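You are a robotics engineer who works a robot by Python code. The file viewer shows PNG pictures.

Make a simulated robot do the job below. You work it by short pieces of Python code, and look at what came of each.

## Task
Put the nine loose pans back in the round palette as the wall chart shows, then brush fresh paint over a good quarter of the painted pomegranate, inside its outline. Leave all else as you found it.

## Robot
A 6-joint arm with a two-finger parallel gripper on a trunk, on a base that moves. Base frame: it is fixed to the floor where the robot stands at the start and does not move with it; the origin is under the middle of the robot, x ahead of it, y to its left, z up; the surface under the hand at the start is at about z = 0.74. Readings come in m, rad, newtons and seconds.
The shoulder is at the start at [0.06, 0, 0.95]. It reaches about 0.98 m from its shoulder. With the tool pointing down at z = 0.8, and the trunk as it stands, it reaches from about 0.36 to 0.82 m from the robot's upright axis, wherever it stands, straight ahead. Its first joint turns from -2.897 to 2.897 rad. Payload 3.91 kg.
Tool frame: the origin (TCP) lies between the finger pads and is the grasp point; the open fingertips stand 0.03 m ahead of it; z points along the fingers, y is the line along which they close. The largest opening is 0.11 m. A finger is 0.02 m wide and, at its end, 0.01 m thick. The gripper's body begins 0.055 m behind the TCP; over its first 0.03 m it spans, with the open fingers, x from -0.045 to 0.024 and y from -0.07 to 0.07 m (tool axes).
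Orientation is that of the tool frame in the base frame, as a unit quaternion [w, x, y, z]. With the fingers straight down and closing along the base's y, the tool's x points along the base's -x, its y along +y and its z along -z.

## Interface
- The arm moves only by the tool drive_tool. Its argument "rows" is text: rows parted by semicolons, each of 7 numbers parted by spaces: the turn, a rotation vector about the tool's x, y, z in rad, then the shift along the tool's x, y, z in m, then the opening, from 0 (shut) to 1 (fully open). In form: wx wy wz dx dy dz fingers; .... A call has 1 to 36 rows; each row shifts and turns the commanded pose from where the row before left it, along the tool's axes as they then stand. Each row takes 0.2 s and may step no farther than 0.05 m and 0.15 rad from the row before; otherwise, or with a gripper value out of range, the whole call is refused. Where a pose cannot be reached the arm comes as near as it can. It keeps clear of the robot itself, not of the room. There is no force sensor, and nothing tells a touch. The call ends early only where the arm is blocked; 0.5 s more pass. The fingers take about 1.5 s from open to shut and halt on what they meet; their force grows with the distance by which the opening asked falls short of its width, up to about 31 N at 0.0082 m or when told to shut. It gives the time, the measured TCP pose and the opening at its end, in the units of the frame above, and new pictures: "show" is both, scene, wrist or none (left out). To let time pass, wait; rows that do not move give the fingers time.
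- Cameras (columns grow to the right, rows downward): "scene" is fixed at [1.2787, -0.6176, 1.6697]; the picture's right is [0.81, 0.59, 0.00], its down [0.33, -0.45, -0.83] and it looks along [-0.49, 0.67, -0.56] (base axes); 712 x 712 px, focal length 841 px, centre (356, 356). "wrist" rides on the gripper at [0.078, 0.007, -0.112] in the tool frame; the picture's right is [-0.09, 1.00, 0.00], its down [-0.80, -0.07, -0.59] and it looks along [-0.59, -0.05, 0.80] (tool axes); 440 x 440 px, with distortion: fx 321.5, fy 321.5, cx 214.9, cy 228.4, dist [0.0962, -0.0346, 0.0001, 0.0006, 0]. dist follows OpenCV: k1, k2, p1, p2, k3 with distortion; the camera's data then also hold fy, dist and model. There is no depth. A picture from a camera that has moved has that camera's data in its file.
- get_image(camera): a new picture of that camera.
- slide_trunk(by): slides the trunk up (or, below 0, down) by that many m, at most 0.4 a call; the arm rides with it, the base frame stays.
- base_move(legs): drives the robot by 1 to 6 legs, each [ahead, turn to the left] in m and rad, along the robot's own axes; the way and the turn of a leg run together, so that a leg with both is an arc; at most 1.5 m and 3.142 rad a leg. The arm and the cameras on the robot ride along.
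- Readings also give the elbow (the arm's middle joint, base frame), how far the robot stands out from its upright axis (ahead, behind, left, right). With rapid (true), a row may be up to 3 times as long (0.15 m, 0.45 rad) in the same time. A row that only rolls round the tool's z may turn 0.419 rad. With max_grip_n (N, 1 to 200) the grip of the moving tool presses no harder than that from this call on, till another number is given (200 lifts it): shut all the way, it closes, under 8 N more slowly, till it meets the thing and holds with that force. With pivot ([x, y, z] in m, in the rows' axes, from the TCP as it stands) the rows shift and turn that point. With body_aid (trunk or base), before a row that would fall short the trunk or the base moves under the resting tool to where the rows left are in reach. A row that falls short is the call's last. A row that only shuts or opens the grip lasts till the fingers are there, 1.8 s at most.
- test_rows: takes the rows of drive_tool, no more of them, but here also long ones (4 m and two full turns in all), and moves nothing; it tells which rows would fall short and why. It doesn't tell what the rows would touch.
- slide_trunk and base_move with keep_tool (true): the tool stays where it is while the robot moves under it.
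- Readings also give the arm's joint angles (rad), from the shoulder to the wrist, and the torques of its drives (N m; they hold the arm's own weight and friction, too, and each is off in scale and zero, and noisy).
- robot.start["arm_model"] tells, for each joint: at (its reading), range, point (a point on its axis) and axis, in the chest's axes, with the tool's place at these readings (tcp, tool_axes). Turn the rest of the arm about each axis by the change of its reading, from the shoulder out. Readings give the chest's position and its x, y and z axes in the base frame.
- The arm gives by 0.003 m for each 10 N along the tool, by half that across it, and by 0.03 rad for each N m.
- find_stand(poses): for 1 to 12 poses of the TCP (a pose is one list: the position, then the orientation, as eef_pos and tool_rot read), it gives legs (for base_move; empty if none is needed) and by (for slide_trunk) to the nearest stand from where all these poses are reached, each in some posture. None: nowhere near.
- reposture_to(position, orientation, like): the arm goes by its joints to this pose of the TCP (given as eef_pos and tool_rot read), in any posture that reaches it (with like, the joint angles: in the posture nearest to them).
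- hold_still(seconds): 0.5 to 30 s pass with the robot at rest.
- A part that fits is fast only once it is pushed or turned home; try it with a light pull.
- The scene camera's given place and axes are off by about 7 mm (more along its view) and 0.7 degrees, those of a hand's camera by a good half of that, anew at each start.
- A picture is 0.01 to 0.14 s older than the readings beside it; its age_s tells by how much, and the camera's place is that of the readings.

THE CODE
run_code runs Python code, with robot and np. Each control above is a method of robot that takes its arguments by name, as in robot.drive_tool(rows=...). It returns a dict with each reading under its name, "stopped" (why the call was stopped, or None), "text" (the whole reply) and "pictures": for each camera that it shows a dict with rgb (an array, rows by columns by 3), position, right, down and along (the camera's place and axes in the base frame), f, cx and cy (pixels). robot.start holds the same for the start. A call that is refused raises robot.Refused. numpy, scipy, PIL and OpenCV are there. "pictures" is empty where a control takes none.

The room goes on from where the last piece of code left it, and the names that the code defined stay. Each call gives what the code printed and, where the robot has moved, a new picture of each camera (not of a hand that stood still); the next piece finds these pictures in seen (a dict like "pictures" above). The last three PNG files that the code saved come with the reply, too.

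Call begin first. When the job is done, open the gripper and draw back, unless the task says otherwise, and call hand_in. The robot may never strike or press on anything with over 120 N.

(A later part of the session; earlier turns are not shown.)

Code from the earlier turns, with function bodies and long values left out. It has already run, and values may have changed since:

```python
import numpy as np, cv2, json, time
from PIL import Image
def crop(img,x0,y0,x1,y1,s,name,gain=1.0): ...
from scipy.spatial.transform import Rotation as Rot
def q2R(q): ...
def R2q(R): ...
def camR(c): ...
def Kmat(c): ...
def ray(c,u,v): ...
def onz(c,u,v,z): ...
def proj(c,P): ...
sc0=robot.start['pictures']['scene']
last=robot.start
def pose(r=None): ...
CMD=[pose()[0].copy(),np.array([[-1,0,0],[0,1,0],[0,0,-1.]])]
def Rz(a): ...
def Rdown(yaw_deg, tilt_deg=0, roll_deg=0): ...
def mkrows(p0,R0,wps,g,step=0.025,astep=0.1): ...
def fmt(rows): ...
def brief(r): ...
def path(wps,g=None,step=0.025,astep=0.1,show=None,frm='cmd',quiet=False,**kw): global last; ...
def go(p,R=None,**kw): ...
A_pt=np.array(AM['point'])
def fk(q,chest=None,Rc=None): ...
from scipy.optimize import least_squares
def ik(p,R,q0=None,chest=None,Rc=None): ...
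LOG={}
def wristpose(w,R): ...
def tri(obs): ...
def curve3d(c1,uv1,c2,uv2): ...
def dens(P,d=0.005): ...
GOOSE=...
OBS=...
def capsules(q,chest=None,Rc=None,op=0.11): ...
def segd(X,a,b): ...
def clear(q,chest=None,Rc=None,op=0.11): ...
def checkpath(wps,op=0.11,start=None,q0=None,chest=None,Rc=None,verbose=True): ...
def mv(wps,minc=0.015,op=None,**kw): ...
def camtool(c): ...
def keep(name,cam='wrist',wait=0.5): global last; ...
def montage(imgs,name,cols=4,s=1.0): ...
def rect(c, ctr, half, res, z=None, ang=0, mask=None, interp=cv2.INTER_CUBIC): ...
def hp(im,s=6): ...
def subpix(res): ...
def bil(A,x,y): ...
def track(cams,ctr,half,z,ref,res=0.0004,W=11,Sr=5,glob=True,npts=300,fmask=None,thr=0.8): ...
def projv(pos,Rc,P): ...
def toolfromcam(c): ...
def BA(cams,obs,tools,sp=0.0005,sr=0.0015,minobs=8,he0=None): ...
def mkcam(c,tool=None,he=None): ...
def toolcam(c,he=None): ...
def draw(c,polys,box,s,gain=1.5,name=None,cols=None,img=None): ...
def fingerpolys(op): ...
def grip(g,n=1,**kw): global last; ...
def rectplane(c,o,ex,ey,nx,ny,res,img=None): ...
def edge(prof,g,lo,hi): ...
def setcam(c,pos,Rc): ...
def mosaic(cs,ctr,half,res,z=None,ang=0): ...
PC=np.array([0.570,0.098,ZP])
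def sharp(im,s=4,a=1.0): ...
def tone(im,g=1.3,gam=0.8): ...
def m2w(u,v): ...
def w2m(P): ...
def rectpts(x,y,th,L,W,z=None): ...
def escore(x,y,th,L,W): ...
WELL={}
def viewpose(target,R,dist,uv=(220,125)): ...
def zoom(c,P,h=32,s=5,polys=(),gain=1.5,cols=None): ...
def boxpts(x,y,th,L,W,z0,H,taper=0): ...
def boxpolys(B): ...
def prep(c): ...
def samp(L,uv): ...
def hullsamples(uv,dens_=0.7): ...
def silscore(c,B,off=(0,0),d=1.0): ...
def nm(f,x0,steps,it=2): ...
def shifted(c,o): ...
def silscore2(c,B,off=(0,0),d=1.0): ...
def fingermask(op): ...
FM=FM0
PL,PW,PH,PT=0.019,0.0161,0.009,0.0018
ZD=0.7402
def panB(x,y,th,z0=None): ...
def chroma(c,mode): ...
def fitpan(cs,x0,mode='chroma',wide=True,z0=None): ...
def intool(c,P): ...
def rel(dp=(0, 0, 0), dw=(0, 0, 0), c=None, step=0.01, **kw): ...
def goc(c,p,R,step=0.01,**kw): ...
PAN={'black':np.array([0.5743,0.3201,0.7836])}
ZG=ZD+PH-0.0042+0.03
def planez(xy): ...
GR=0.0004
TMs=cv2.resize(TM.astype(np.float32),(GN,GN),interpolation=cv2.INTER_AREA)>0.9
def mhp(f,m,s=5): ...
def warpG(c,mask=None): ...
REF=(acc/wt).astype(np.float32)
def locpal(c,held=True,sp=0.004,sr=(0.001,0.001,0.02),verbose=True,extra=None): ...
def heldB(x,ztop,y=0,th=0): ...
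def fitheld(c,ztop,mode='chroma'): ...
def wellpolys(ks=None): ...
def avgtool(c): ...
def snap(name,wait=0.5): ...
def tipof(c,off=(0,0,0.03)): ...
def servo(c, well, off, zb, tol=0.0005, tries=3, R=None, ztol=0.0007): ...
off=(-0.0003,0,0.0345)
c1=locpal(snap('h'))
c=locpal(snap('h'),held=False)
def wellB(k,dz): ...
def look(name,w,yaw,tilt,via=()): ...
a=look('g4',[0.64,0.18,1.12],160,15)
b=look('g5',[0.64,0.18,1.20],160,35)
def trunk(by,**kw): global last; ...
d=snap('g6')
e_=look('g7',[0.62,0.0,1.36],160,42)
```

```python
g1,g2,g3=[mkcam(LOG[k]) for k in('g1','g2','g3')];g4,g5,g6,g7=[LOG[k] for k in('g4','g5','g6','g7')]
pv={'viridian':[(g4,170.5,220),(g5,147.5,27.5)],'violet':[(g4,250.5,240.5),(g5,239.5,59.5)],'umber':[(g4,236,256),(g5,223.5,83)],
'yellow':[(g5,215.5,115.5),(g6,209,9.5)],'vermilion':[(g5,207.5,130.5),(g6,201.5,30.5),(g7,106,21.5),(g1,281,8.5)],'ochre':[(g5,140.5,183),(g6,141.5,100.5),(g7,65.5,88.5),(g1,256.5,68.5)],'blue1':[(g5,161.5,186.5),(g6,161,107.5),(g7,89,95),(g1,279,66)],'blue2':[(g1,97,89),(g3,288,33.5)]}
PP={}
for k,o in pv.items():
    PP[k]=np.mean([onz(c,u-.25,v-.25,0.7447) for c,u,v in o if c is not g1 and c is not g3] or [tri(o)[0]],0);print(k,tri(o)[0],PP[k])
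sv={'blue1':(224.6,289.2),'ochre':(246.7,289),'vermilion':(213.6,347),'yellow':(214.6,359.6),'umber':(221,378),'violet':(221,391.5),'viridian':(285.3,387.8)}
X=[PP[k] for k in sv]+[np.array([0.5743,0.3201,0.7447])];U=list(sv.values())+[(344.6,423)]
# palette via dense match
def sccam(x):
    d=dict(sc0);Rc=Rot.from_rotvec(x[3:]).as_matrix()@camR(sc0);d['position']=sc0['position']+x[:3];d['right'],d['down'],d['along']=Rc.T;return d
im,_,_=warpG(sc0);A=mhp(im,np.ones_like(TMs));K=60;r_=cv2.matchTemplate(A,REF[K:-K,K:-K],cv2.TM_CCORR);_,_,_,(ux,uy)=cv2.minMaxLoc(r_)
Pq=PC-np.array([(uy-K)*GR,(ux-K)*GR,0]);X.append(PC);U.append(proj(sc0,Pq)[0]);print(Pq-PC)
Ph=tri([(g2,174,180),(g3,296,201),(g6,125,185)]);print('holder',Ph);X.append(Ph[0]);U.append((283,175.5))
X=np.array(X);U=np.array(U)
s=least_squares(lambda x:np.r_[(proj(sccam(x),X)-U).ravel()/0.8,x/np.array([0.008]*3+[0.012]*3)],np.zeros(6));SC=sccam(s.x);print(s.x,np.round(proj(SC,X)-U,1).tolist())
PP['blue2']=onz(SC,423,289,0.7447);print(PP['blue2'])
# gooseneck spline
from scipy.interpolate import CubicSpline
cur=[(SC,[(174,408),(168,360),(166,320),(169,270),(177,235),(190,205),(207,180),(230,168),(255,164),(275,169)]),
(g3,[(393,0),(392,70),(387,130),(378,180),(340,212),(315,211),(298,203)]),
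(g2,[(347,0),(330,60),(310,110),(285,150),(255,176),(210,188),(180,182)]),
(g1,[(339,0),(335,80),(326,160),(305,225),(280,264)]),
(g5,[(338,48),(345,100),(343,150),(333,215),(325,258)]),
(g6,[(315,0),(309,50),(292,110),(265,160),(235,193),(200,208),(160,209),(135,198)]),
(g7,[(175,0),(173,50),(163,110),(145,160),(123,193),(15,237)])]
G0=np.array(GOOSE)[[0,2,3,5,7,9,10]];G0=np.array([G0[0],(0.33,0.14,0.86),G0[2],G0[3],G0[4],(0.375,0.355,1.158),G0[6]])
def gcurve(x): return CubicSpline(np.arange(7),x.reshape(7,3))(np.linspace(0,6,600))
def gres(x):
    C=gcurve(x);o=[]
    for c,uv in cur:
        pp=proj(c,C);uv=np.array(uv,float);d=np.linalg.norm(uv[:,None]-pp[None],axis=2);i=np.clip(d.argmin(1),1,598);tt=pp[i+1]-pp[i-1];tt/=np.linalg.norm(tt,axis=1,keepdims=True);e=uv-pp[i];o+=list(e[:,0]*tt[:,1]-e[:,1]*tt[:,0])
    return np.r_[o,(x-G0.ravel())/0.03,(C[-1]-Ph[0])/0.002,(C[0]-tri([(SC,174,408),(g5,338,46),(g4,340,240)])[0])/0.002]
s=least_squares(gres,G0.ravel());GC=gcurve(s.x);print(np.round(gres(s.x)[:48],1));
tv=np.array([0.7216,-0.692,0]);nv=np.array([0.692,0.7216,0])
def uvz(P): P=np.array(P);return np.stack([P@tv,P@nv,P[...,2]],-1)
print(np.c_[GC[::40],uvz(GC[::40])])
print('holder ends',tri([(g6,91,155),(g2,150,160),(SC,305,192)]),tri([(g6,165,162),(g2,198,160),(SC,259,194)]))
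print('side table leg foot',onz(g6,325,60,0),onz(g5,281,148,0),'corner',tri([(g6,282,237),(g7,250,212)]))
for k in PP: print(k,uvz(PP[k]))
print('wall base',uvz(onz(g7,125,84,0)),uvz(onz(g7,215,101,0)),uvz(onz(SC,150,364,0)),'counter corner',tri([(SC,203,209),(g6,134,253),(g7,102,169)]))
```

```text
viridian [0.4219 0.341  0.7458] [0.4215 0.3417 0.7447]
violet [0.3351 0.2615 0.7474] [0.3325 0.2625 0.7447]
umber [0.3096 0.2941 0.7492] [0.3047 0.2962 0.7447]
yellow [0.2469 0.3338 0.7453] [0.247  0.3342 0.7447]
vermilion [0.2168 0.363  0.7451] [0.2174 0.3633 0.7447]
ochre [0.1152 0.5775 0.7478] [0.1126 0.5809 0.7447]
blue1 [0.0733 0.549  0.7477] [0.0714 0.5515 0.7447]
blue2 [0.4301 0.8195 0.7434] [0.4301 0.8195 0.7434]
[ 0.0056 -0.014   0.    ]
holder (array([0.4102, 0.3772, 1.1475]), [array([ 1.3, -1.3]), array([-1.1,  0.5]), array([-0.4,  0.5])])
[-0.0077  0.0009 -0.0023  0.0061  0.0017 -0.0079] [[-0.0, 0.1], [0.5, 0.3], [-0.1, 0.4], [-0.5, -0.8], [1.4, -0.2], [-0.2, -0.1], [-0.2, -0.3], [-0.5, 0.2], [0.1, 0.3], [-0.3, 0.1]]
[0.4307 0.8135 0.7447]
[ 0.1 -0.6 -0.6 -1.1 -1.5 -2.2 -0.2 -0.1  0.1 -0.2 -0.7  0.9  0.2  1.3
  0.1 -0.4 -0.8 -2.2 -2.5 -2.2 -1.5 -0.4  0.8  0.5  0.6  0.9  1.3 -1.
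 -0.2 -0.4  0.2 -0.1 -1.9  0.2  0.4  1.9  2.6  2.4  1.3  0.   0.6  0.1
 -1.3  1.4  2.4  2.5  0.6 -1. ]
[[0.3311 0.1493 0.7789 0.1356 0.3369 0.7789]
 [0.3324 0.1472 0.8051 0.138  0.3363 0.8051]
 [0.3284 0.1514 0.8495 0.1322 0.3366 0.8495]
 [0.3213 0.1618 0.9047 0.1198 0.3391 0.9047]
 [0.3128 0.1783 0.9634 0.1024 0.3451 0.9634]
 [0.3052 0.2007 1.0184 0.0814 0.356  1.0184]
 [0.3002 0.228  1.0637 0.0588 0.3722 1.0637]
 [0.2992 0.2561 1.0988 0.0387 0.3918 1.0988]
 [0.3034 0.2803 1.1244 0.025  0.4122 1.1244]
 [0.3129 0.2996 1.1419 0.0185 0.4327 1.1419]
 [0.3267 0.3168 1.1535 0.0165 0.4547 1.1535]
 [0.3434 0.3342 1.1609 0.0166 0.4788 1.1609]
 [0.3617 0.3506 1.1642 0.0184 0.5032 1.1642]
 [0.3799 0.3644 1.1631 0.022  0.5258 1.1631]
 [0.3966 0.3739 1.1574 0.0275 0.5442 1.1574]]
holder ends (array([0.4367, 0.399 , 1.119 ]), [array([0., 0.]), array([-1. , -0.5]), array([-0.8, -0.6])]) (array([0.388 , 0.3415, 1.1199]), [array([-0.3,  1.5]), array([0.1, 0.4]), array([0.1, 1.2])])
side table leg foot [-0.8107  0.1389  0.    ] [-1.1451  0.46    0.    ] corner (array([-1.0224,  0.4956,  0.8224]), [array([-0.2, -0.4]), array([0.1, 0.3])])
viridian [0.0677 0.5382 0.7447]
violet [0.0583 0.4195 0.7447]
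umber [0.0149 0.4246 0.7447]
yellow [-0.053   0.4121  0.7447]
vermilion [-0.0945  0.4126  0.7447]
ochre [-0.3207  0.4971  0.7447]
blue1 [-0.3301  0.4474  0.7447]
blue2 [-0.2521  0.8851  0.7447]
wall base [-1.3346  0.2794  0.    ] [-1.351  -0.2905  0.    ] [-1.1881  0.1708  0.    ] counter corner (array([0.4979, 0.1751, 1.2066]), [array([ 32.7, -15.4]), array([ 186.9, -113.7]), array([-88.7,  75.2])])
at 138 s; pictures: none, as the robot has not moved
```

```python
OBS['goose']=(dens(GC[::20].tolist()+[GC[-1]],0.008),0.008)
OBS['holder']=(dens([(0.44,0.402,1.122),(0.385,0.338,1.122)],0.01),0.02)
OBS['clamp']=(dens([(0.331,0.149,0.75),(0.365,0.185,0.745)],0.01),0.033)
OBX=np.concatenate([X for X,_ in OBS.values()]);OBR=np.concatenate([np.full(len(X),r_) for X,r_ in OBS.values()])
L1=np.linalg.norm(A_pt[3]-A_pt[1]);L2=np.linalg.norm(A_pt[5]-A_pt[3])
_e=(A_pt[5]-A_pt[3])/L2;_a4=(A_pt[4]-A_pt[3])@_e;_b4=np.linalg.norm(A_pt[4]-A_pt[3]-_a4*_e)
def fastclear(Ssh,p,R,op=0.035):
    W=p-0.205*R[:,2];d=W-Ssh;D=np.linalg.norm(d)
    if D>L1+L2-0.025 or D<0.33: return -1,'reach'
    e=d/D;up=np.array([0,0,1.])-e[2]*e;up/=np.linalg.norm(up);a=(L1**2-L2**2+D*D)/(2*D);E=Ssh+a*e+np.sqrt(L1**2-a*a)*up
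    e2=(W-E)/L2;ax=np.cross(e,up);u2=np.cross(ax,e2);P4=E+_a4*e2+_b4*u2
    f=(W-P4)/np.linalg.norm(W-P4)
    if np.arccos(f@R[:,2])>1.97: return -1,'q6'
    tl=lambda x,y,z:p+R@np.array([x,y,z])
    caps={'upper':(Ssh,E,0.065),'elbow':(E,P4,0.065),'fore':(P4,W,0.045),'wrist':(W-0.02*ax,W+0.02*ax,0.052),'flange':(W,tl(0,0,-0.11),0.045),'body':(tl(-0.01,-0.04,-0.085),tl(-0.01,0.04,-0.085),0.042),'cam':(tl(0.04,0.007,-0.125),tl(0.082,0.007,-0.125),0.025)}
    return min((round(float((segd(OBX,a,b)-OBR).min()-r_),3),k) for k,(a,b,r_) in caps.items())
def xy(u,v): return (u*tv+v*nv)[:2]
def bestclear(Ssh,P,zs=(0.775,0.80)):
    return max(min(fastclear(Ssh,np.array([P[0],P[1],z]),Rdown(y))[0] for z in zs) for y in (-40,140))
names=['viridian','violet','umber','yellow','vermilion','ochre','blue1','blue2']
print('shoulder u v z |',names,'| pal')
for su in (-0.5,-0.4,-0.3,-0.2,-0.1,0.04,0.2,0.35,0.5,0.65):
  for sv_ in (0.04,0.14):
    for sz in (0.75,0.95,1.16):
        Ssh=np.r_[xy(su,sv_),sz]
        palc=min(min(fastclear(Ssh,np.array([w[0],w[1],z]),Rdown(w[2]))[0] for z in (0.803,0.83)) for w in WELL.values())
        print(su,sv_,sz,[int(1000*bestclear(Ssh,PP[k])) for k in names],int(palc*1000))
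```

```text
shoulder u v z | ['viridian', 'violet', 'umber', 'yellow', 'vermilion', 'ochre', 'blue1', 'blue2'] | pal
-0.5 0.04 0.75 [-1000, -10, 13, 58, 91, 293, 297, -1000] -1000
-0.5 0.04 0.95 [-1000, -10, 13, 58, 91, 293, 297, -1000] -1000
-0.5 0.04 1.16 [-1000, -12, 13, 58, 91, 293, 295, -1000] -1000
-0.5 0.14 0.75 [46, -11, 13, 59, 93, 293, 298, -1000] -1000
-0.5 0.14 0.95 [22, -11, 13, 59, 93, 293, 298, -1000] -1000
-0.5 0.14 1.16 [-2, -20, 9, 59, 91, 274, 268, -1000] -1000
-0.4 0.04 0.75 [46, -9, 13, 56, 90, 293, 296, -1000] -1000
-0.4 0.04 0.95 [17, -11, 13, 56, 90, 293, 296, -1000] -1000
-0.4 0.04 1.16 [-13, -32, -1, 52, 85, 279, 285, -1000] -1000
-0.4 0.14 0.75 [38, -10, 13, 58, 92, 293, 296, -1000] -1000
-0.4 0.14 0.95 [2, -13, 13, 58, 92, 293, -1000, -1000] -1000
-0.4 0.14 1.16 [-30, -43, -13, 38, 68, 269, 269, -1000] -1000
-0.3 0.04 0.75 [32, -8, 13, 55, 89, 288, 296, -1000] -1000
-0.3 0.04 0.95 [-13, -23, 10, 55, 89, 271, 287, -1000] -1000
-0.3 0.04 1.16 [-44, -49, -18, 37, 71, 270, 282, -1000] -1000
-0.3 0.14 0.75 [30, -9, 13, 56, 90, 283, 296, -1000] -1000
-0.3 0.14 0.95 [-19, -26, 7, 56, 90, 268, -1000, -1000] -1000
-0.3 0.14 1.16 [-53, -41, -36, 13, 45, 274, 285, -1000] -1000
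-0.2 0.04 0.75 [6, -10, 14, 55, 88, 244, 263, -1000] -1000
-0.2 0.04 0.95 [-39, -34, -1, 55, 88, 243, 260, -1000] 23
-0.2 0.04 1.16 [-44, -41, -34, 23, 61, 259, 276, -1000] -1000
-0.2 0.14 0.75 [7, -8, 13, 55, 88, 228, 243, -1000] -45
-0.2 0.14 0.95 [-42, -38, -5, -1000, -1000, 238, 249, -1000] 25
-0.2 0.14 1.16 [-59, -21, -51, -2, 33, 249, 258, -1000] 80
-0.1 0.04 0.75 [-21, -20, 13, 55, 88, 202, 219, -1000] 15
-0.1 0.04 0.95 [-45, -45, -12, 46, 79, 213, 232, -1000] 82
-0.1 0.04 1.16 [-49, -28, -46, 19, 61, 237, 254, -1000] 104
-0.1 0.14 0.75 [-19, -15, 15, 55, 88, 176, 189, -1000] 3
-0.1 0.14 0.95 [-38, -1000, -1000, -1000, -1000, 180, 191, -1000] 59
-0.1 0.14 1.16 [-47, -6, -43, -1000, -1000, 199, 208, -1000] 102
0.04 0.04 0.75 [-49, -37, -6, 47, 75, 144, 163, -1000] 76
0.04 0.04 0.95 [-12, -50, -27, 30, 61, 156, 177, -1000] 106
0.04 0.04 1.16 [-42, -21, -47, 21, 61, 183, 203, -1000] 106
0.04 0.14 0.75 [-44, -36, -7, 41, 64, 105, 118, -1000] 63
0.04 0.14 0.95 [-26, -1000, -1000, -1000, -1000, 109, 121, -1000] 86
0.04 0.14 1.16 [-41, -1000, -1000, -1000, 71, 143, 155, -1000] 105
0.2 0.04 0.75 [-6, -49, -31, 18, 42, 90, 105, -1000] 101
0.2 0.04 0.95 [1, -37, -42, 11, 39, 88, 115, -1000] 101
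0.2 0.04 1.16 [-30, -22, -49, 15, 49, 110, 141, -1000] 101
0.2 0.14 0.75 [8, -44, -41, 2, 22, 38, 54, -1000] 102
0.2 0.14 0.95 [-10, -1000, -49, 2, 29, 51, 70, -1000] -1000
0.2 0.14 1.16 [-37, -28, -42, 22, 57, 94, 115, -1000] 102
0.35 0.04 0.75 [29, -33, -51, -6, 15, -1000, -1000, -1000] 95
0.35 0.04 0.95 [17, -27, -48, -6, 17, -1000, -1000, -1000] 95
0.35 0.04 1.16 [-10, -22, -50, -2, 25, -1000, -1000, -1000] 95
0.35 0.14 0.75 [43, -23, -42, -24, -8, -1000, -1000, -1000] 95
0.35 0.14 0.95 [8, -20, -42, -18, 4, -1000, 16, -1000] -1000
0.35 0.14 1.16 [-23, -20, -50, 0, 27, -1000, -1000, -1000] -1000
0.5 0.04 0.75 [45, -21, -41, -24, -7, -1000, -1000, -1000] 91
0.5 0.04 0.95 [36, -19, -39, -23, -6, -1000, -1000, -1000] 91
0.5 0.04 1.16 [16, -18, -40, -20, -1, -1000, -1000, -1000] 91
0.5 0.14 0.75 [46, -12, -28, -43, -30, -1000, -1000, -1000] 90
0.5 0.14 0.95 [28, -12, -30, -37, -21, -1000, -1000, -1000] -1000
0.5 0.14 1.16 [2, -14, -35, -27, -9, -1000, -1000, -1000] 90
0.65 0.04 0.75 [-1000, -13, -1000, -1000, -1000, -1000, -1000, -1000] 88
0.65 0.04 0.95 [-1000, -12, -29, -1000, -1000, -1000, -1000, -1000] 88
0.65 0.04 1.16 [-1000, -12, -1000, -1000, -1000, -1000, -1000, -1000] 88
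0.65 0.14 0.75 [-1000, -5, -17, -1000, -1000, -1000, -1000, -1000] 87
0.65 0.14 0.95 [46, -7, -20, -1000, -1000, -1000, -1000, -1000] 87
0.65 0.14 1.16 [34, -8, -23, -1000, -1000, -1000, -1000, -1000] 87
at 138 s; pictures: none, as the robot has not moved
```

```python
ims=[]
for i,(w_,y,t_) in enumerate([([0.55,-0.1,1.40],-170+360,15),([0.5,-0.15,1.40],-140,25),([0.5,-0.15,1.40],-80,25),([0.5,-0.15,1.40],-20,25)]):
    via=[]
    if i==0: y=150
    if i==1: via=[(wristpose(w_,Rdown(60)),Rdown(60)),(wristpose(w_,Rdown(-60)),Rdown(-60))]
    ims.append(tone(look('s%d'%i,w_,y,t_,via)['rgb'][:280],1.6))
montage(ims,'a.png',2,2)
```

```text
check: clearance (0.2233, 'cam', 'lamphead') ik err 0.0000 q_end [ 0.2   0.3   0.    1.75  0.08  1.34 -2.85]
t=139.5 pos [ 0.505  -0.0741  1.203 ] open 0.11 stopped None q [0.201, 0.307, 0.0, 1.745, 0.082, 1.346, -2.852] chestz 1.1657
   err mm [ 0.9495 -0.629   1.0148] rot [0.0014 0.0076 0.0075]
check: clearance (0.2721, 'f2', 'lamphead') ik err 0.0000 q_end [ 0.33  0.22  0.    1.86 -0.38  1.31  2.26]
t=149.6 pos [ 0.4344 -0.2062  1.2141] open 0.11 stopped None q [0.33, 0.22, 0.0, 1.869, -0.384, 1.307, 2.269] chestz 1.1657
   err mm [ 0.7676 -0.511  -0.1069] rot [-0.0018 -0.0043 -0.0058]
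check: clearance (0.2725, 'upper', 'goose') ik err 0.0000 q_end [ 0.33  0.22  0.    1.86 -0.49  0.9   1.35]
t=152.3 pos [ 0.5132 -0.2357  1.212 ] open 0.11 stopped None q [0.328, 0.22, 0.0, 1.874, -0.499, 0.892, 1.353] chestz 1.1657
   err mm [-1.8443 -0.3795 -2.2069] rot [-0.0033  0.0029  0.0032]
check: clearance (0.2726, 'upper', 'goose') ik err 0.0000 q_end [ 0.33  0.22  0.    1.86 -0.01  0.62  0.03]
t=155.0 pos [ 0.582  -0.1785  1.2145] open 0.11 stopped None q [0.328, 0.218, 0.0, 1.869, -0.009, 0.614, 0.031] chestz 1.1657
   err mm [0.5881 1.1315 0.2931] rot [ 0.0027 -0.0063 -0.0021]
at 155 s; pictures: scene, wrist, a.png
```

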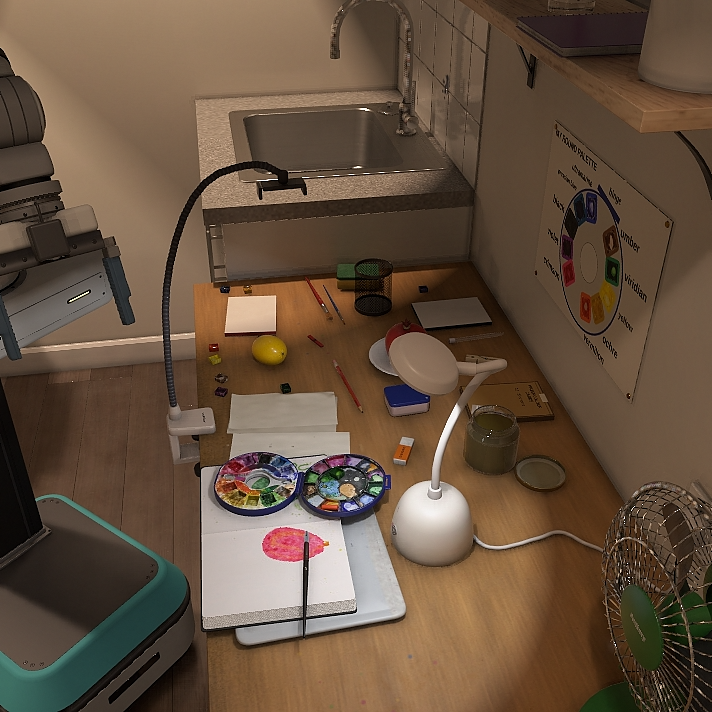

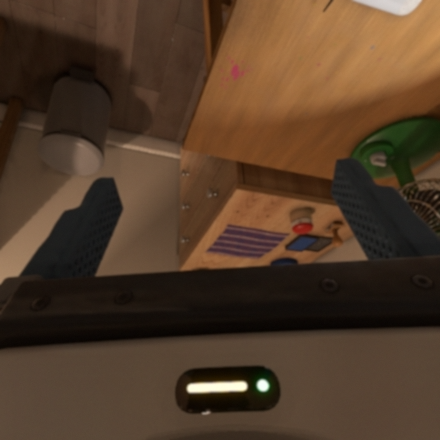

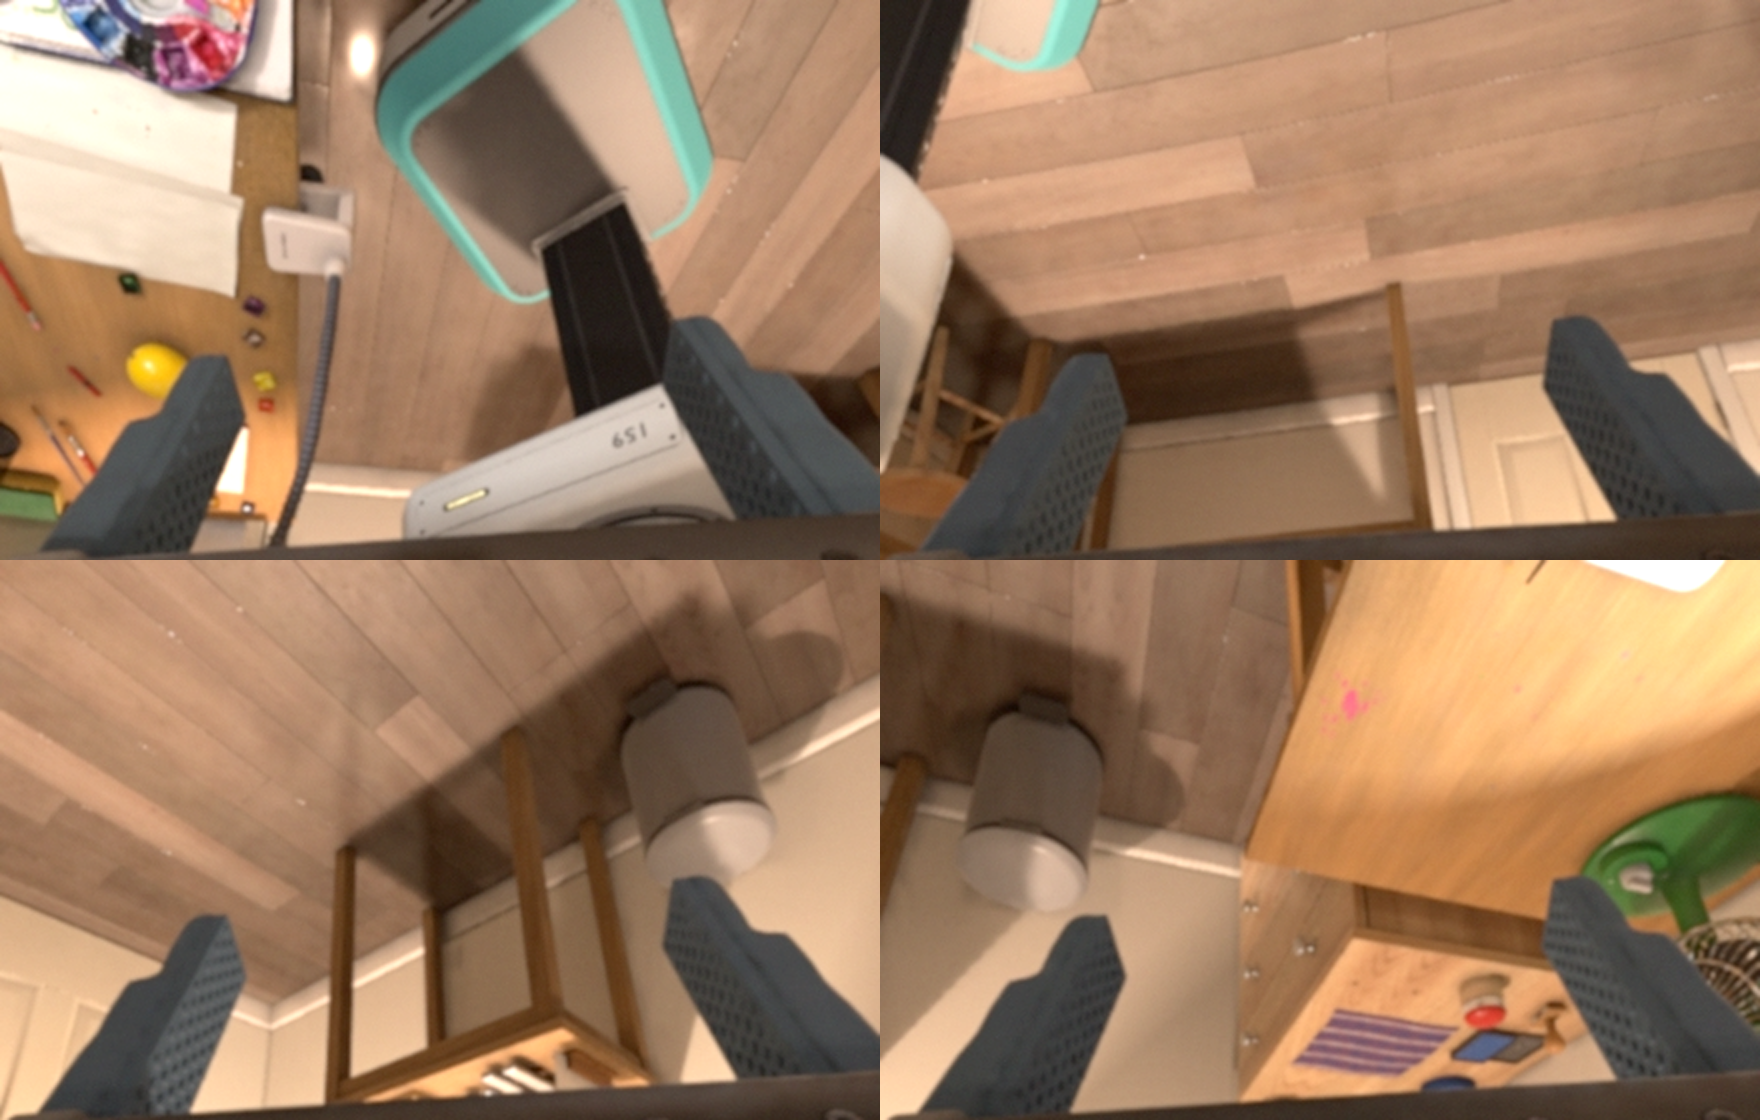

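```python
s0,s1,s2,s3=[LOG['s%d'%i] for i in range(4)]
for nm_,c,u,v in [('stool leg',s1,32,165),('tbl leg',s1,80,172),('tbl leg2',s1,257,143),('tbl3',s2,257,86),('bin',s2,330,65),('obj',s0,436,188)]: print(nm_,uvz(onz(c,u,v,0)))
for u,v in [(188,55),(255,148),(355,85),(347,113),(205,85),(228,10)]: print('base',onz(s0,u,v,0.27))
R=Rdown(0,0)
r=mv([([0.42,-0.38,1.1],R),([0.36,-0.42,1.0],Rdown(90,20))],astep=0.12)
trunk(-0.35)
R=Rdown(95,45);r=mv((wristpose([0.38,-0.5,0.80],R),R))
c=snap('u0');Image.fromarray(tone(cv2.resize(c['rgb'][:280][::-1,::-1],None,fx=2.5,fy=2.5,interpolation=cv2.INTER_CUBIC),1.8)).save('a.png')
```

```text
stool leg [-0.8275 -1.0361  0.    ]
tbl leg [-0.6   -1.154  0.   ]
tbl leg2 [ 0.4912 -1.146   0.    ]
tbl3 [ 1.3642 -0.2263  0.    ]
bin [1.4953 0.0635 0.    ]
obj [-0.5942 -1.1565  0.    ]
base [0.2486 0.1777 0.27  ]
base [-0.1733  0.1772  0.27  ]
base [-0.1448 -0.2085  0.27  ]
base [-0.2328 -0.1583  0.27  ]
base [0.145  0.1894 0.27  ]
base [0.2757 0.0172 0.27  ]
check: clearance (0.2726, 'upper', 'goose') ik err 0.0000 q_end [ 1.02  0.73  0.    1.66  0.21  1.06 -2.72]
t=161.1 pos [ 0.3575 -0.421   1.002 ] open 0.11 stopped None q [1.025, 0.733, 0.0, 1.662, 0.202, 1.063, -2.726] chestz 1.1658
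   err mm [-2.5 -1.   2. ] rot [0.0033 0.0048 0.0052]
t=165.8 pos [ 0.3581 -0.4208  0.6517] open 0.11 stopped None q [1.025, 0.74, 0.0, 1.66, 0.204, 1.058, -2.724] chestz 0.8225
check: clearance (0.2207, 'upper', 'clamp') ik err 0.0000 q_end [ 1.    0.85  0.    1.59  0.34  1.43 -2.83]
t=167.3 pos [ 0.368  -0.3572  0.6558] open 0.11 stopped None q [1.0, 0.845, 0.0, 1.593, 0.333, 1.429, -2.829] chestz 0.8225
   err mm [ 0.6338 -1.6053  0.7569] rot [-0.0077  0.0033 -0.    ]
at 168 s; pictures: scene, wrist, a.png
```

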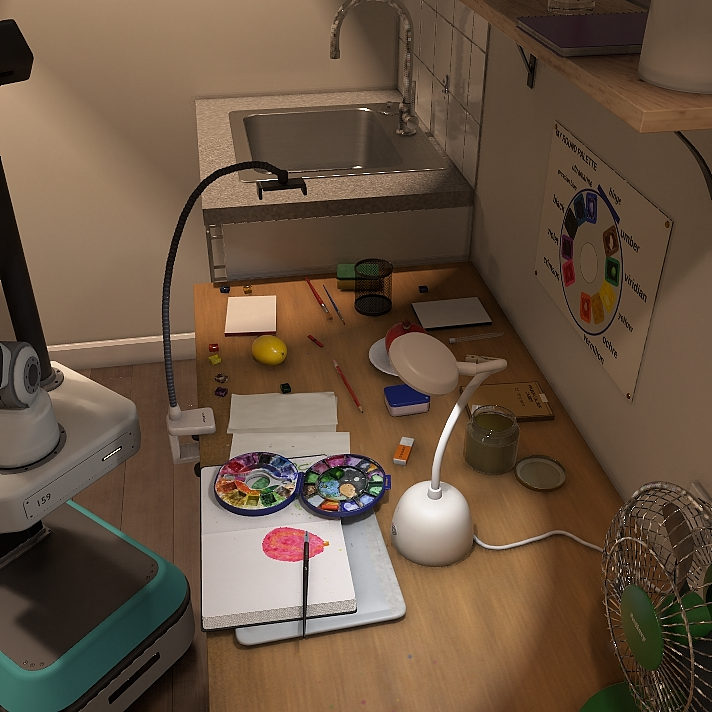

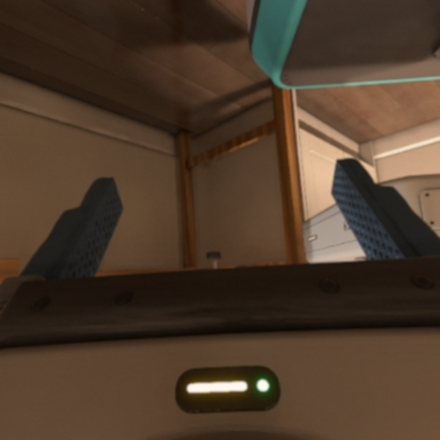

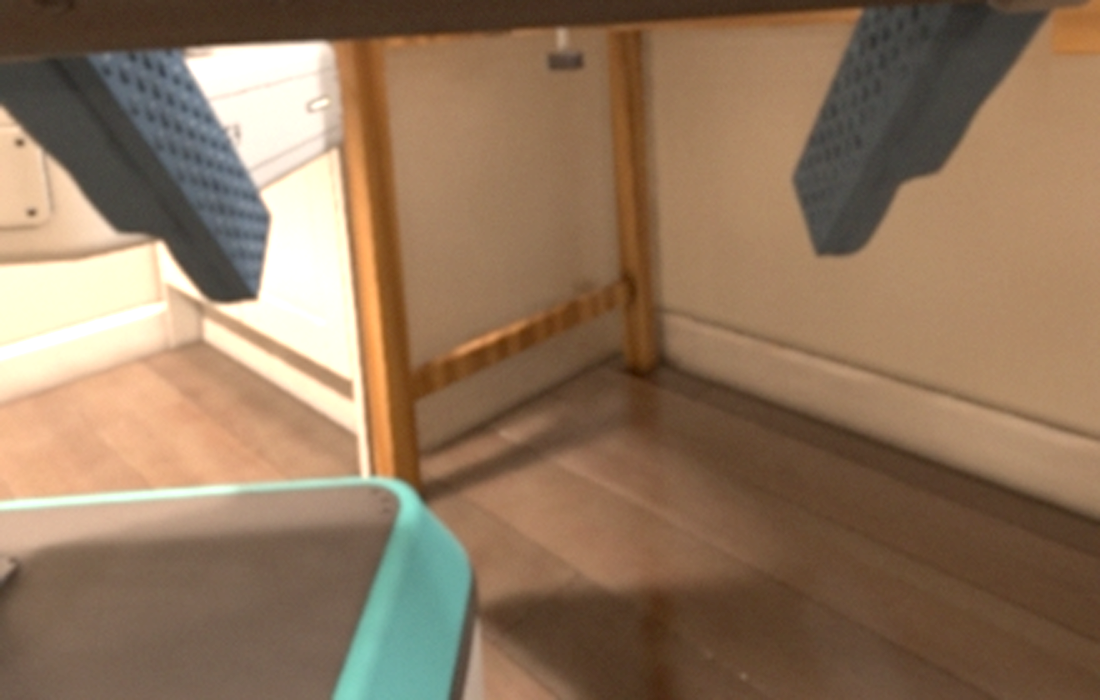

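```python
u0=LOG['u0'];r_=ray(u0,284,90)
print('rear leg',uvz(onz(u0,183,130,0)),'front leg ray',[uvz(u0['position']+r_*(vv-u0['position']@nv)/(r_@nv)) for vv in (0.39,0.42,0.45)])
trunk(0.30)
ims=[]
for k in names:
    cs=[c for c in (g4,g5,g6,g7,s0) if 10<proj(c,PP[k])[0][0]<430 and 8<proj(c,PP[k])[0][1]<258 and FM[int(proj(c,PP[k])[0][1]),int(proj(c,PP[k])[0][0])]]+[SC]
    cs=sorted(cs[:-1],key=lambda c:np.linalg.norm(c['position']-PP[k]))[:3]+[SC]
    row=[tone(rect(c,PP[k],0.022,0.0002,0.748,46.2),1.6) for c in cs]
    ims+=row+[np.zeros_like(row[0])]*(4-len(row))
montage(ims,'a.png',8)
```

```text
rear leg [-0.3075  0.9709  0.    ] front leg ray [array([-0.2293,  0.39  ,  0.1162]), array([-0.2812,  0.42  ,  0.0815]), array([-0.3331,  0.45  ,  0.0468])]
t=172.0 pos [ 0.368  -0.3547  0.9544] open 0.11 stopped None q [1.0, 0.84, 0.0, 1.595, 0.333, 1.431, -2.827] chestz 1.1181
at 172 s; pictures: scene, wrist, a.png
```

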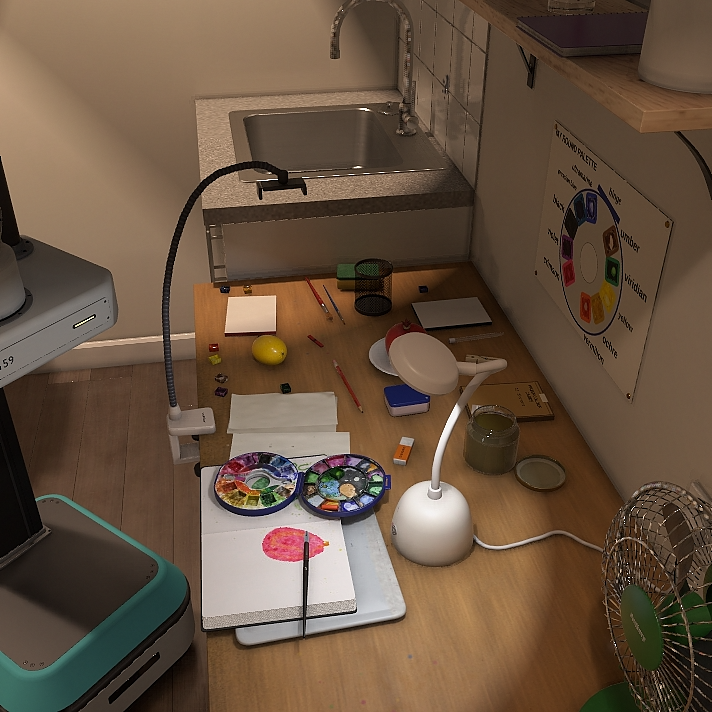

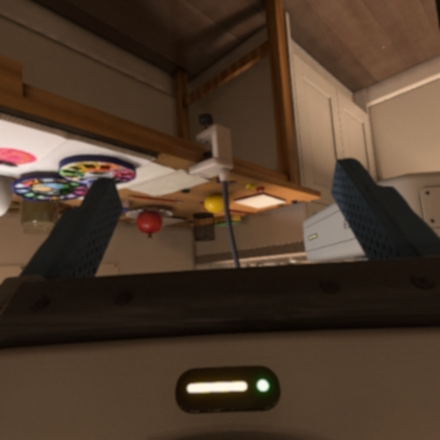

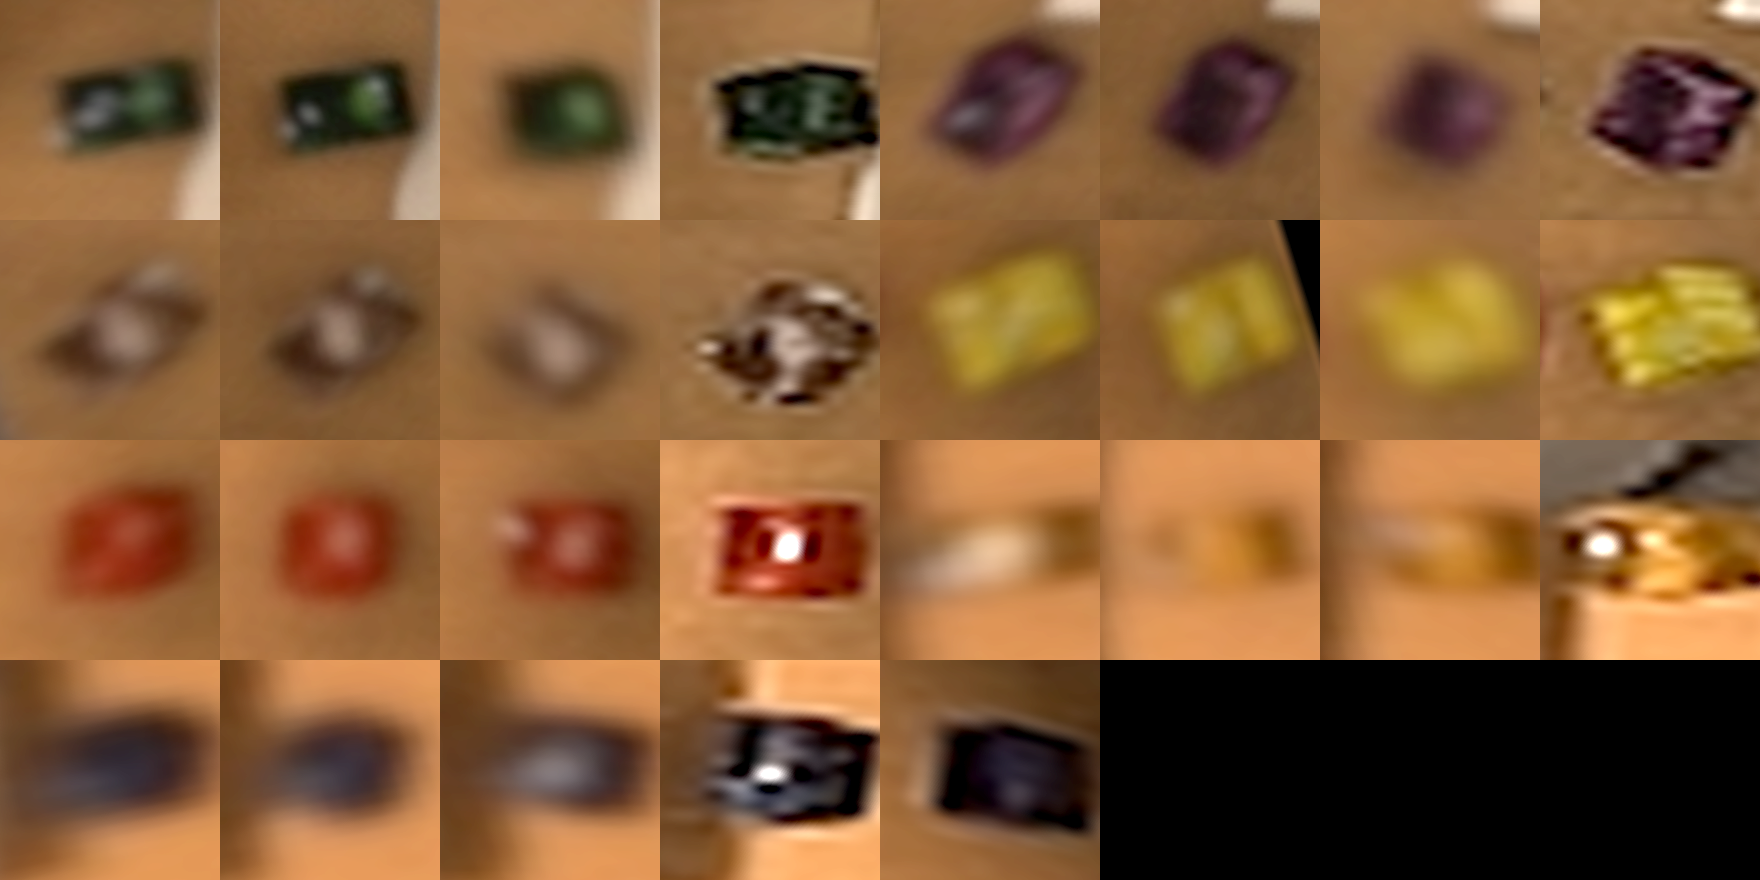

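```python
print('counter top corner',[ (uvz(t_[0]),t_[1]) for t_ in [tri([(SC,203,209),(g1,309,162),(g5,168,262),(g2,316,37)])]])
print('counter bottom corner',[ (uvz(t_[0]),t_[1]) for t_ in [tri([(SC,205,225),(g1,297,143),(g5,168,247),(g7,102,157)])]])
print('counter rear',[ (uvz(t_[0]),t_[1]) for t_ in [tri([(SC,475,190),(g1,97,165),(g2,62,43),(g3,288,103)])]])
print('desk corner',uvz(onz(g7,117,107,0.74)),uvz(onz(g6,243,122,0.74)),uvz(onz(SC,194,285,0.74)),uvz(onz(SC,471,264,0.74)))
print('lemon',[ (uvz(t_[0]),t_[1]) for t_ in [tri([(SC,269,350),(g5,150,104),(g1,203,22)])]])
print('cup top',[ (uvz(t_[0]),t_[1]) for t_ in [tri([(SC,373,269),(g1,134,116),(g3,308,58)])]])
ang0={'viridian':5,'violet':62,'umber':45,'yellow':25,'vermilion':0}
OBS['lemon']=(np.array([tri([(SC,269,350),(g5,150,104),(g1,203,22)])[0]]),0.038)
OBX=np.concatenate([X for X,_ in OBS.values()]);OBR=np.concatenate([np.full(len(X),r_) for X,r_ in OBS.values()])
def leanR(deskang,tilt,camtop=True):
    az=deskang-43.8
    return Rdown(az,-tilt) if camtop else Rdown(az+180,tilt)
for su,sv_ in ((0.043,0.04),(-0.1,0.04),(-0.2,0.04),(-0.3,0.04)):
  for sz in (0.7,0.82,0.95,1.16):
    Ssh=np.r_[xy(su,sv_),sz];o=[]
    for k in ang0:
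        best=(-9,)
        for d in range(4):
            for tl_ in (0,10,20,30,40):
                for ct in (True,False):
                    R=leanR(ang0[k]+90*d,tl_,ct)
                    cl=min(fastclear(Ssh,np.array([PP[k][0],PP[k][1],z])-0.03*R[:,2],R)[0] for z in (0.747,0.77))
                    sc_=min(cl,0.045)-tl_*1e-4
                    if sc_>best[0]: best=(sc_,int(cl*1000),ang0[k]+90*d,tl_,int(ct))
        o.append(best[1:])
    print(su,sz,o)
```

```text
counter top corner [(array([-0.3276,  0.4068,  0.9527]), [array([-6.3, -4.5]), array([-9.7, -5.6]), array([12. , 11.6]), array([ -9. , -10.9])])]
counter bottom corner [(array([-0.3317,  0.4204,  0.9048]), [array([ 0.4, -0.8]), array([-4.2, -6.8]), array([5.3, 5.6]), array([-1. ,  1.1])])]
counter rear [(array([-0.405 ,  1.0389,  0.9089]), [array([-0.4, -0.9]), array([-1.2, -0.5]), array([ 0.9, -1.2]), array([-0.3,  0.7])])]
desk corner [-0.3711  0.3803  0.74  ] [-0.3324  0.2154  0.74  ] [-0.371   0.3802  0.74  ] [-0.3578  1.0296  0.74  ]
lemon [(array([-0.0322,  0.5194,  0.7657]), [array([0.2, 0.3]), array([0.3, 0.7]), array([-0.1, -0.2])])]
cup top [(array([-0.2008,  0.7583,  0.8356]), [array([-0.3, -0.8]), array([-0.1, -0.3]), array([-0.3, -0.4])])]
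0.043 0.7 [(21, 185, 30, 0), (24, 152, 30, 0), (46, 225, 20, 1), (50, 25, 0, 0), (48, 0, 0, 1)]
0.043 0.82 [(27, 5, 40, 1), (18, 152, 30, 0), (46, 225, 20, 1), (61, 205, 10, 1), (48, 0, 0, 1)]
0.043 0.95 [(50, 5, 30, 1), (10, 62, 30, 1), (41, 225, 20, 1), (61, 205, 10, 1), (48, 0, 0, 1)]
0.043 1.16 [(58, 5, 30, 1), (6, 62, 10, 1), (52, 225, 30, 1), (61, 205, 10, 1), (48, 0, 0, 1)]
-0.1 0.7 [(37, 185, 20, 0), (43, 152, 20, 0), (46, 225, 20, 1), (51, 25, 0, 0), (48, 0, 0, 1)]
-0.1 0.82 [(21, 185, 30, 0), (26, 152, 20, 1), (46, 225, 20, 1), (51, 25, 0, 0), (48, 0, 0, 1)]
-0.1 0.95 [(18, 185, 30, 0), (24, 152, 30, 0), (46, 225, 20, 1), (46, 25, 0, 0), (48, 0, 0, 1)]
-0.1 1.16 [(44, 5, 40, 1), (8, 152, 40, 0), (38, 225, 40, 1), (57, 205, 10, 1), (48, 0, 0, 1)]
-0.2 0.7 [(44, 95, 30, 1), (43, 152, 20, 0), (50, 135, 10, 0), (51, 25, 0, 0), (48, 0, 0, 1)]
-0.2 0.82 [(37, 185, 20, 0), (42, 152, 20, 0), (47, 225, 20, 1), (51, 25, 0, 0), (48, 0, 0, 1)]
-0.2 0.95 [(21, 185, 30, 0), (24, 152, 30, 0), (47, 225, 20, 1), (51, 25, 0, 0), (48, 0, 0, 1)]
-0.2 1.16 [(19, 185, 30, 0), (15, 152, 30, 1), (23, 225, 30, 1), (57, 205, 10, 1), (48, 0, 0, 1)]
-0.3 0.7 [(44, 5, 0, 1), (43, 152, 20, 0), (49, 135, 10, 0), (51, 25, 0, 0), (48, 0, 0, 1)]
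-0.3 0.82 [(44, 95, 30, 1), (43, 152, 20, 0), (49, 135, 10, 0), (51, 25, 0, 0), (48, 0, 0, 1)]
-0.3 0.95 [(40, 95, 40, 1), (35, 152, 20, 0), (49, 225, 20, 1), (51, 25, 0, 0), (48, 0, 0, 1)]
-0.3 1.16 [(21, 185, 30, 0), (24, 152, 30, 0), (51, 225, 30, 1), (47, 115, 10, 0), (48, 0, 0, 1)]
at 172 s; pictures: none, as the robot has not moved
```

```python
def W3(u,v,z): return np.r_[xy(u,v),z]
OBS['counter']=(np.array([W3(-0.41,v,z) for v in np.arange(0.42,1.04,0.015) for z in (0.76,0.8,0.84,0.87,0.90)]),0.01)
OBS['cup']=(np.array([W3(-0.2+0.038*np.cos(a),0.758+0.038*np.sin(a),z) for a in np.arange(0,6.28,0.4) for z in (0.78,0.81,0.835)]),0.004)
OBS['pomegranate']=(np.array([[0.55,0.54,0.785]]),0.05)
def TCP(tip,R): return np.array(tip)-0.03*R[:,2]
R=leanR(5,30);P_=PP['viridian']
wps=[([0.5,-0.15,0.98],Rdown(20,0)),([0.55,0.1,0.92],Rdown(-39,-10)),(TCP(W3(0.2,0.54,0.81),R),R),(TCP([P_[0],P_[1],0.785],R),R)]
r=mv(wps,g=0.04/0.11,astep=0.12,op=0.04,minc=0.03)
c=snap('h')
def findpan(cs,xy0,mode='chroma',ths=None):
    res=[]
    for th in (ths if ths is not None else np.radians(np.arange(0,180,22.5))):
        res.append(fitpan(cs,[xy0[0],xy0[1],th],mode,wide=False))
    res.sort(key=lambda t:t[1]);z,v=fitpan(cs,res[0][0],mode)
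    print('fit',z[:2],'th %.1f'%np.degrees(z[2]),'score %.3f'%v,[(int(np.degrees(a[2])%180),round(float(b),3)) for a,b in res[1:4]])
    return z
def showpan(c,z,name='a.png',h=40,s=7,gain=1.8):
    montage([zoom(c,[z[0],z[1],0.748],h,s,(),gain),zoom(c,[z[0],z[1],0.748],h,s,boxpolys(panB(*z)),gain)],name,2)
z=findpan([c],P_);showpan(c,z)
```

```text
check: clearance (0.0598, 'f2', 'lemon') ik err 0.0000 q_end [-0.53  0.96  0.    1.79  0.76  0.75  0.56]
t=180.4 pos [0.432  0.3325 0.8162] open 0.0398 stopped None q [-0.536, 0.949, 0.0, 1.796, 0.766, 0.749, 0.548] chestz 1.1182
   err mm [-1.1403  0.1838  5.2192] rot [ 0.007  -0.0006  0.002 ]
fit [0.421  0.3404] th 146.4 score -0.592 [(146, -0.592), (146, -0.592), (146, -0.592)]
at 181 s; pictures: scene, wrist, a.png
```

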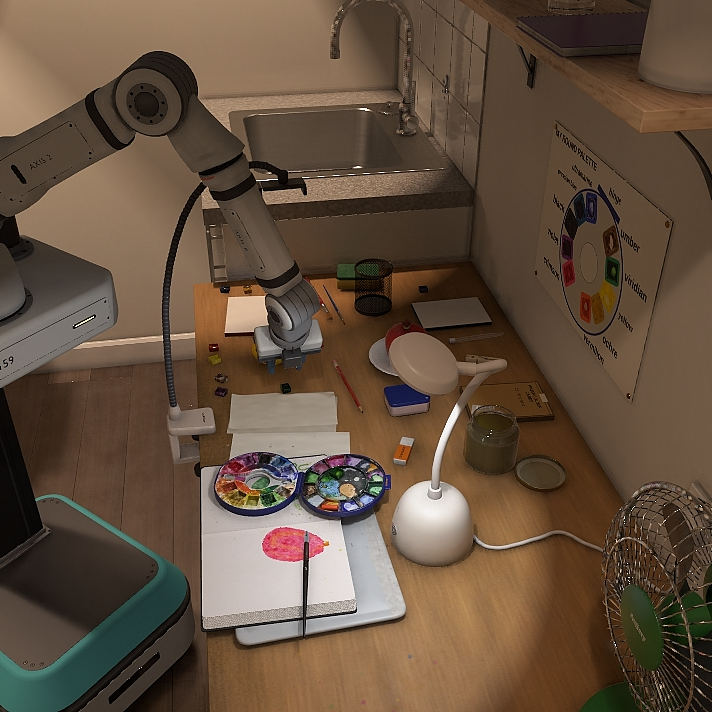

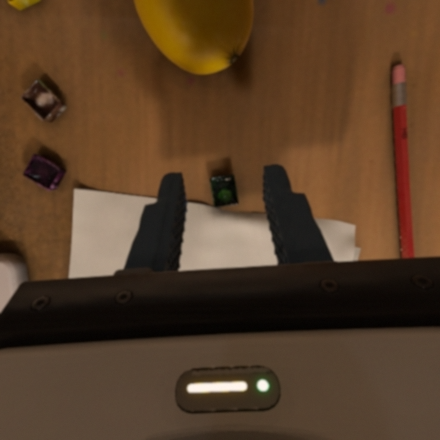

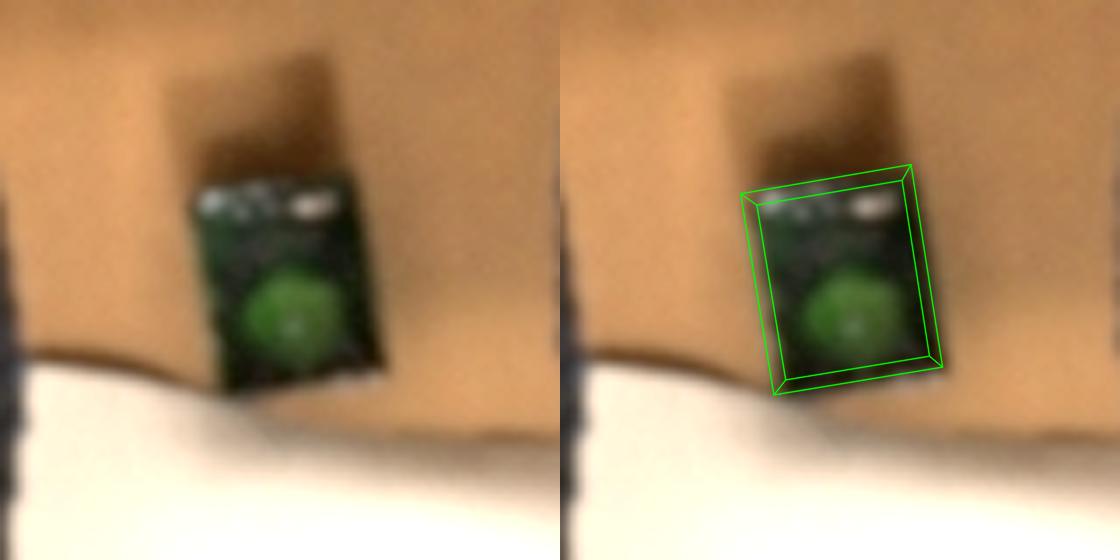

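```python
PAN['viridian']=z
for k in ('violet','umber'): PAN[k]=findpan([c],PP[k])
montage([zoom(c,[*PAN[k][:2],0.748],30,7,boxpolys(panB(*PAN[k])),1.8) for k in ('violet','umber')],'b.png',2)
def near(a,ref,per=180): return ref+(a-ref+per/2)%per-per/2
def grasp_pose(z,yawref,tilt,per=180,corner=None):
    yaw=near(np.degrees(z[2]),yawref,per);R=Rdown(yaw,tilt);a=np.radians(abs(tilt))
    if tilt==0: return np.array([z[0],z[1],ZG]),R
    corner=0.0025 if corner is None else corner
    lean=-R[:,2].copy();lean[2]=0;lean/=np.linalg.norm(lean)
    zt=ZD+corner+0.01*np.sin(a);dep=PH-corner;hc=0.01*np.cos(a)
    h0=max(hc-dep/np.tan(a),-hc);h1=hc+dep*np.tan(a)
    tip=np.array([z[0],z[1],zt])-lean*(h0+h1)/2
    return TCP(tip,R),R
def pick(c,z,yawref,tilt,per=180,corner=None,mode='chroma',lift=0.015,name='a.png',minc=0.015):
    p,R=grasp_pose(z,yawref,tilt,per,corner)
    d,e,_=checkpath([(p+[0,0,0.012],R),(p,R),(p+[0,0,lift],R)],op=0.032);assert d>minc and e<1e-3
    r=goc(c,p+[0,0,0.012],R,g=0.03/0.11,quiet=True);c=snap('h');z,v=fitpan([c],z,mode,wide=False)
    p,R=grasp_pose(z,yawref,tilt,per,corner);print(' hover err',np.round((c['tool'][0]-p)*1000,1),z,v)
    a=zoom(c,[z[0],z[1],0.748],40,5,boxpolys(panB(*z)),1.8)
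    assert np.abs(c['tool'][0]-p)[:2].max()<0.005
    r=goc(c,p,R,step=0.006,quiet=True);c=snap('h1');e=c['tool'][0]-p;print(' low err',np.round(e*1000,1))
    if abs(e[2])>0.0009: r=goc(c,p,R,quiet=True);c=snap('h1');print(' low err',np.round((c['tool'][0]-p)*1000,1))
    b=zoom(c,[z[0],z[1],0.748],40,5,(),1.8)
    r=grip(0.0,3,max_grip_n=10);c2=snap('h2');zt=(c['tool'][0][2]+c2['tool'][0][2])/2
    r=rel([0,0,lift],c=c2,quiet=True);c3=snap('h3');print(' opening',last['opening'],'grasp tcp z %.4f'%zt)
    montage([a,b,zoom(toolcam(c3),[0,0,0.025],40,5,(),1.8)],name,3)
    return c3,dict(zt=zt,R=R,dp=np.r_[p[:2]-z[:2],zt],th=z[2])
c3,G=pick(c,PAN['viridian'],-38,-30)
```

```text
fit [0.3323 0.2621] th 17.1 score -0.485 [(17, -0.485), (17, -0.485), (107, -0.413)]
fit [0.3015 0.2964] th 91.5 score -0.425 [(80, -0.423), (162, -0.396), (165, -0.392)]
check: clearance (0.0504, 'elbow', 'holder') ik err 0.0000 q_end [-0.55  1.02  0.    1.74  0.72  0.76  0.51]
 hover err [-0.6 -0.  12. ] [0.4201 0.3408 2.5631] -0.592422638421056
 low err [ 1.1 -1.   0.6]
 opening 0.0161 grasp tcp z 0.7746
at 187 s; pictures: scene, wrist, b.png, a.png
```

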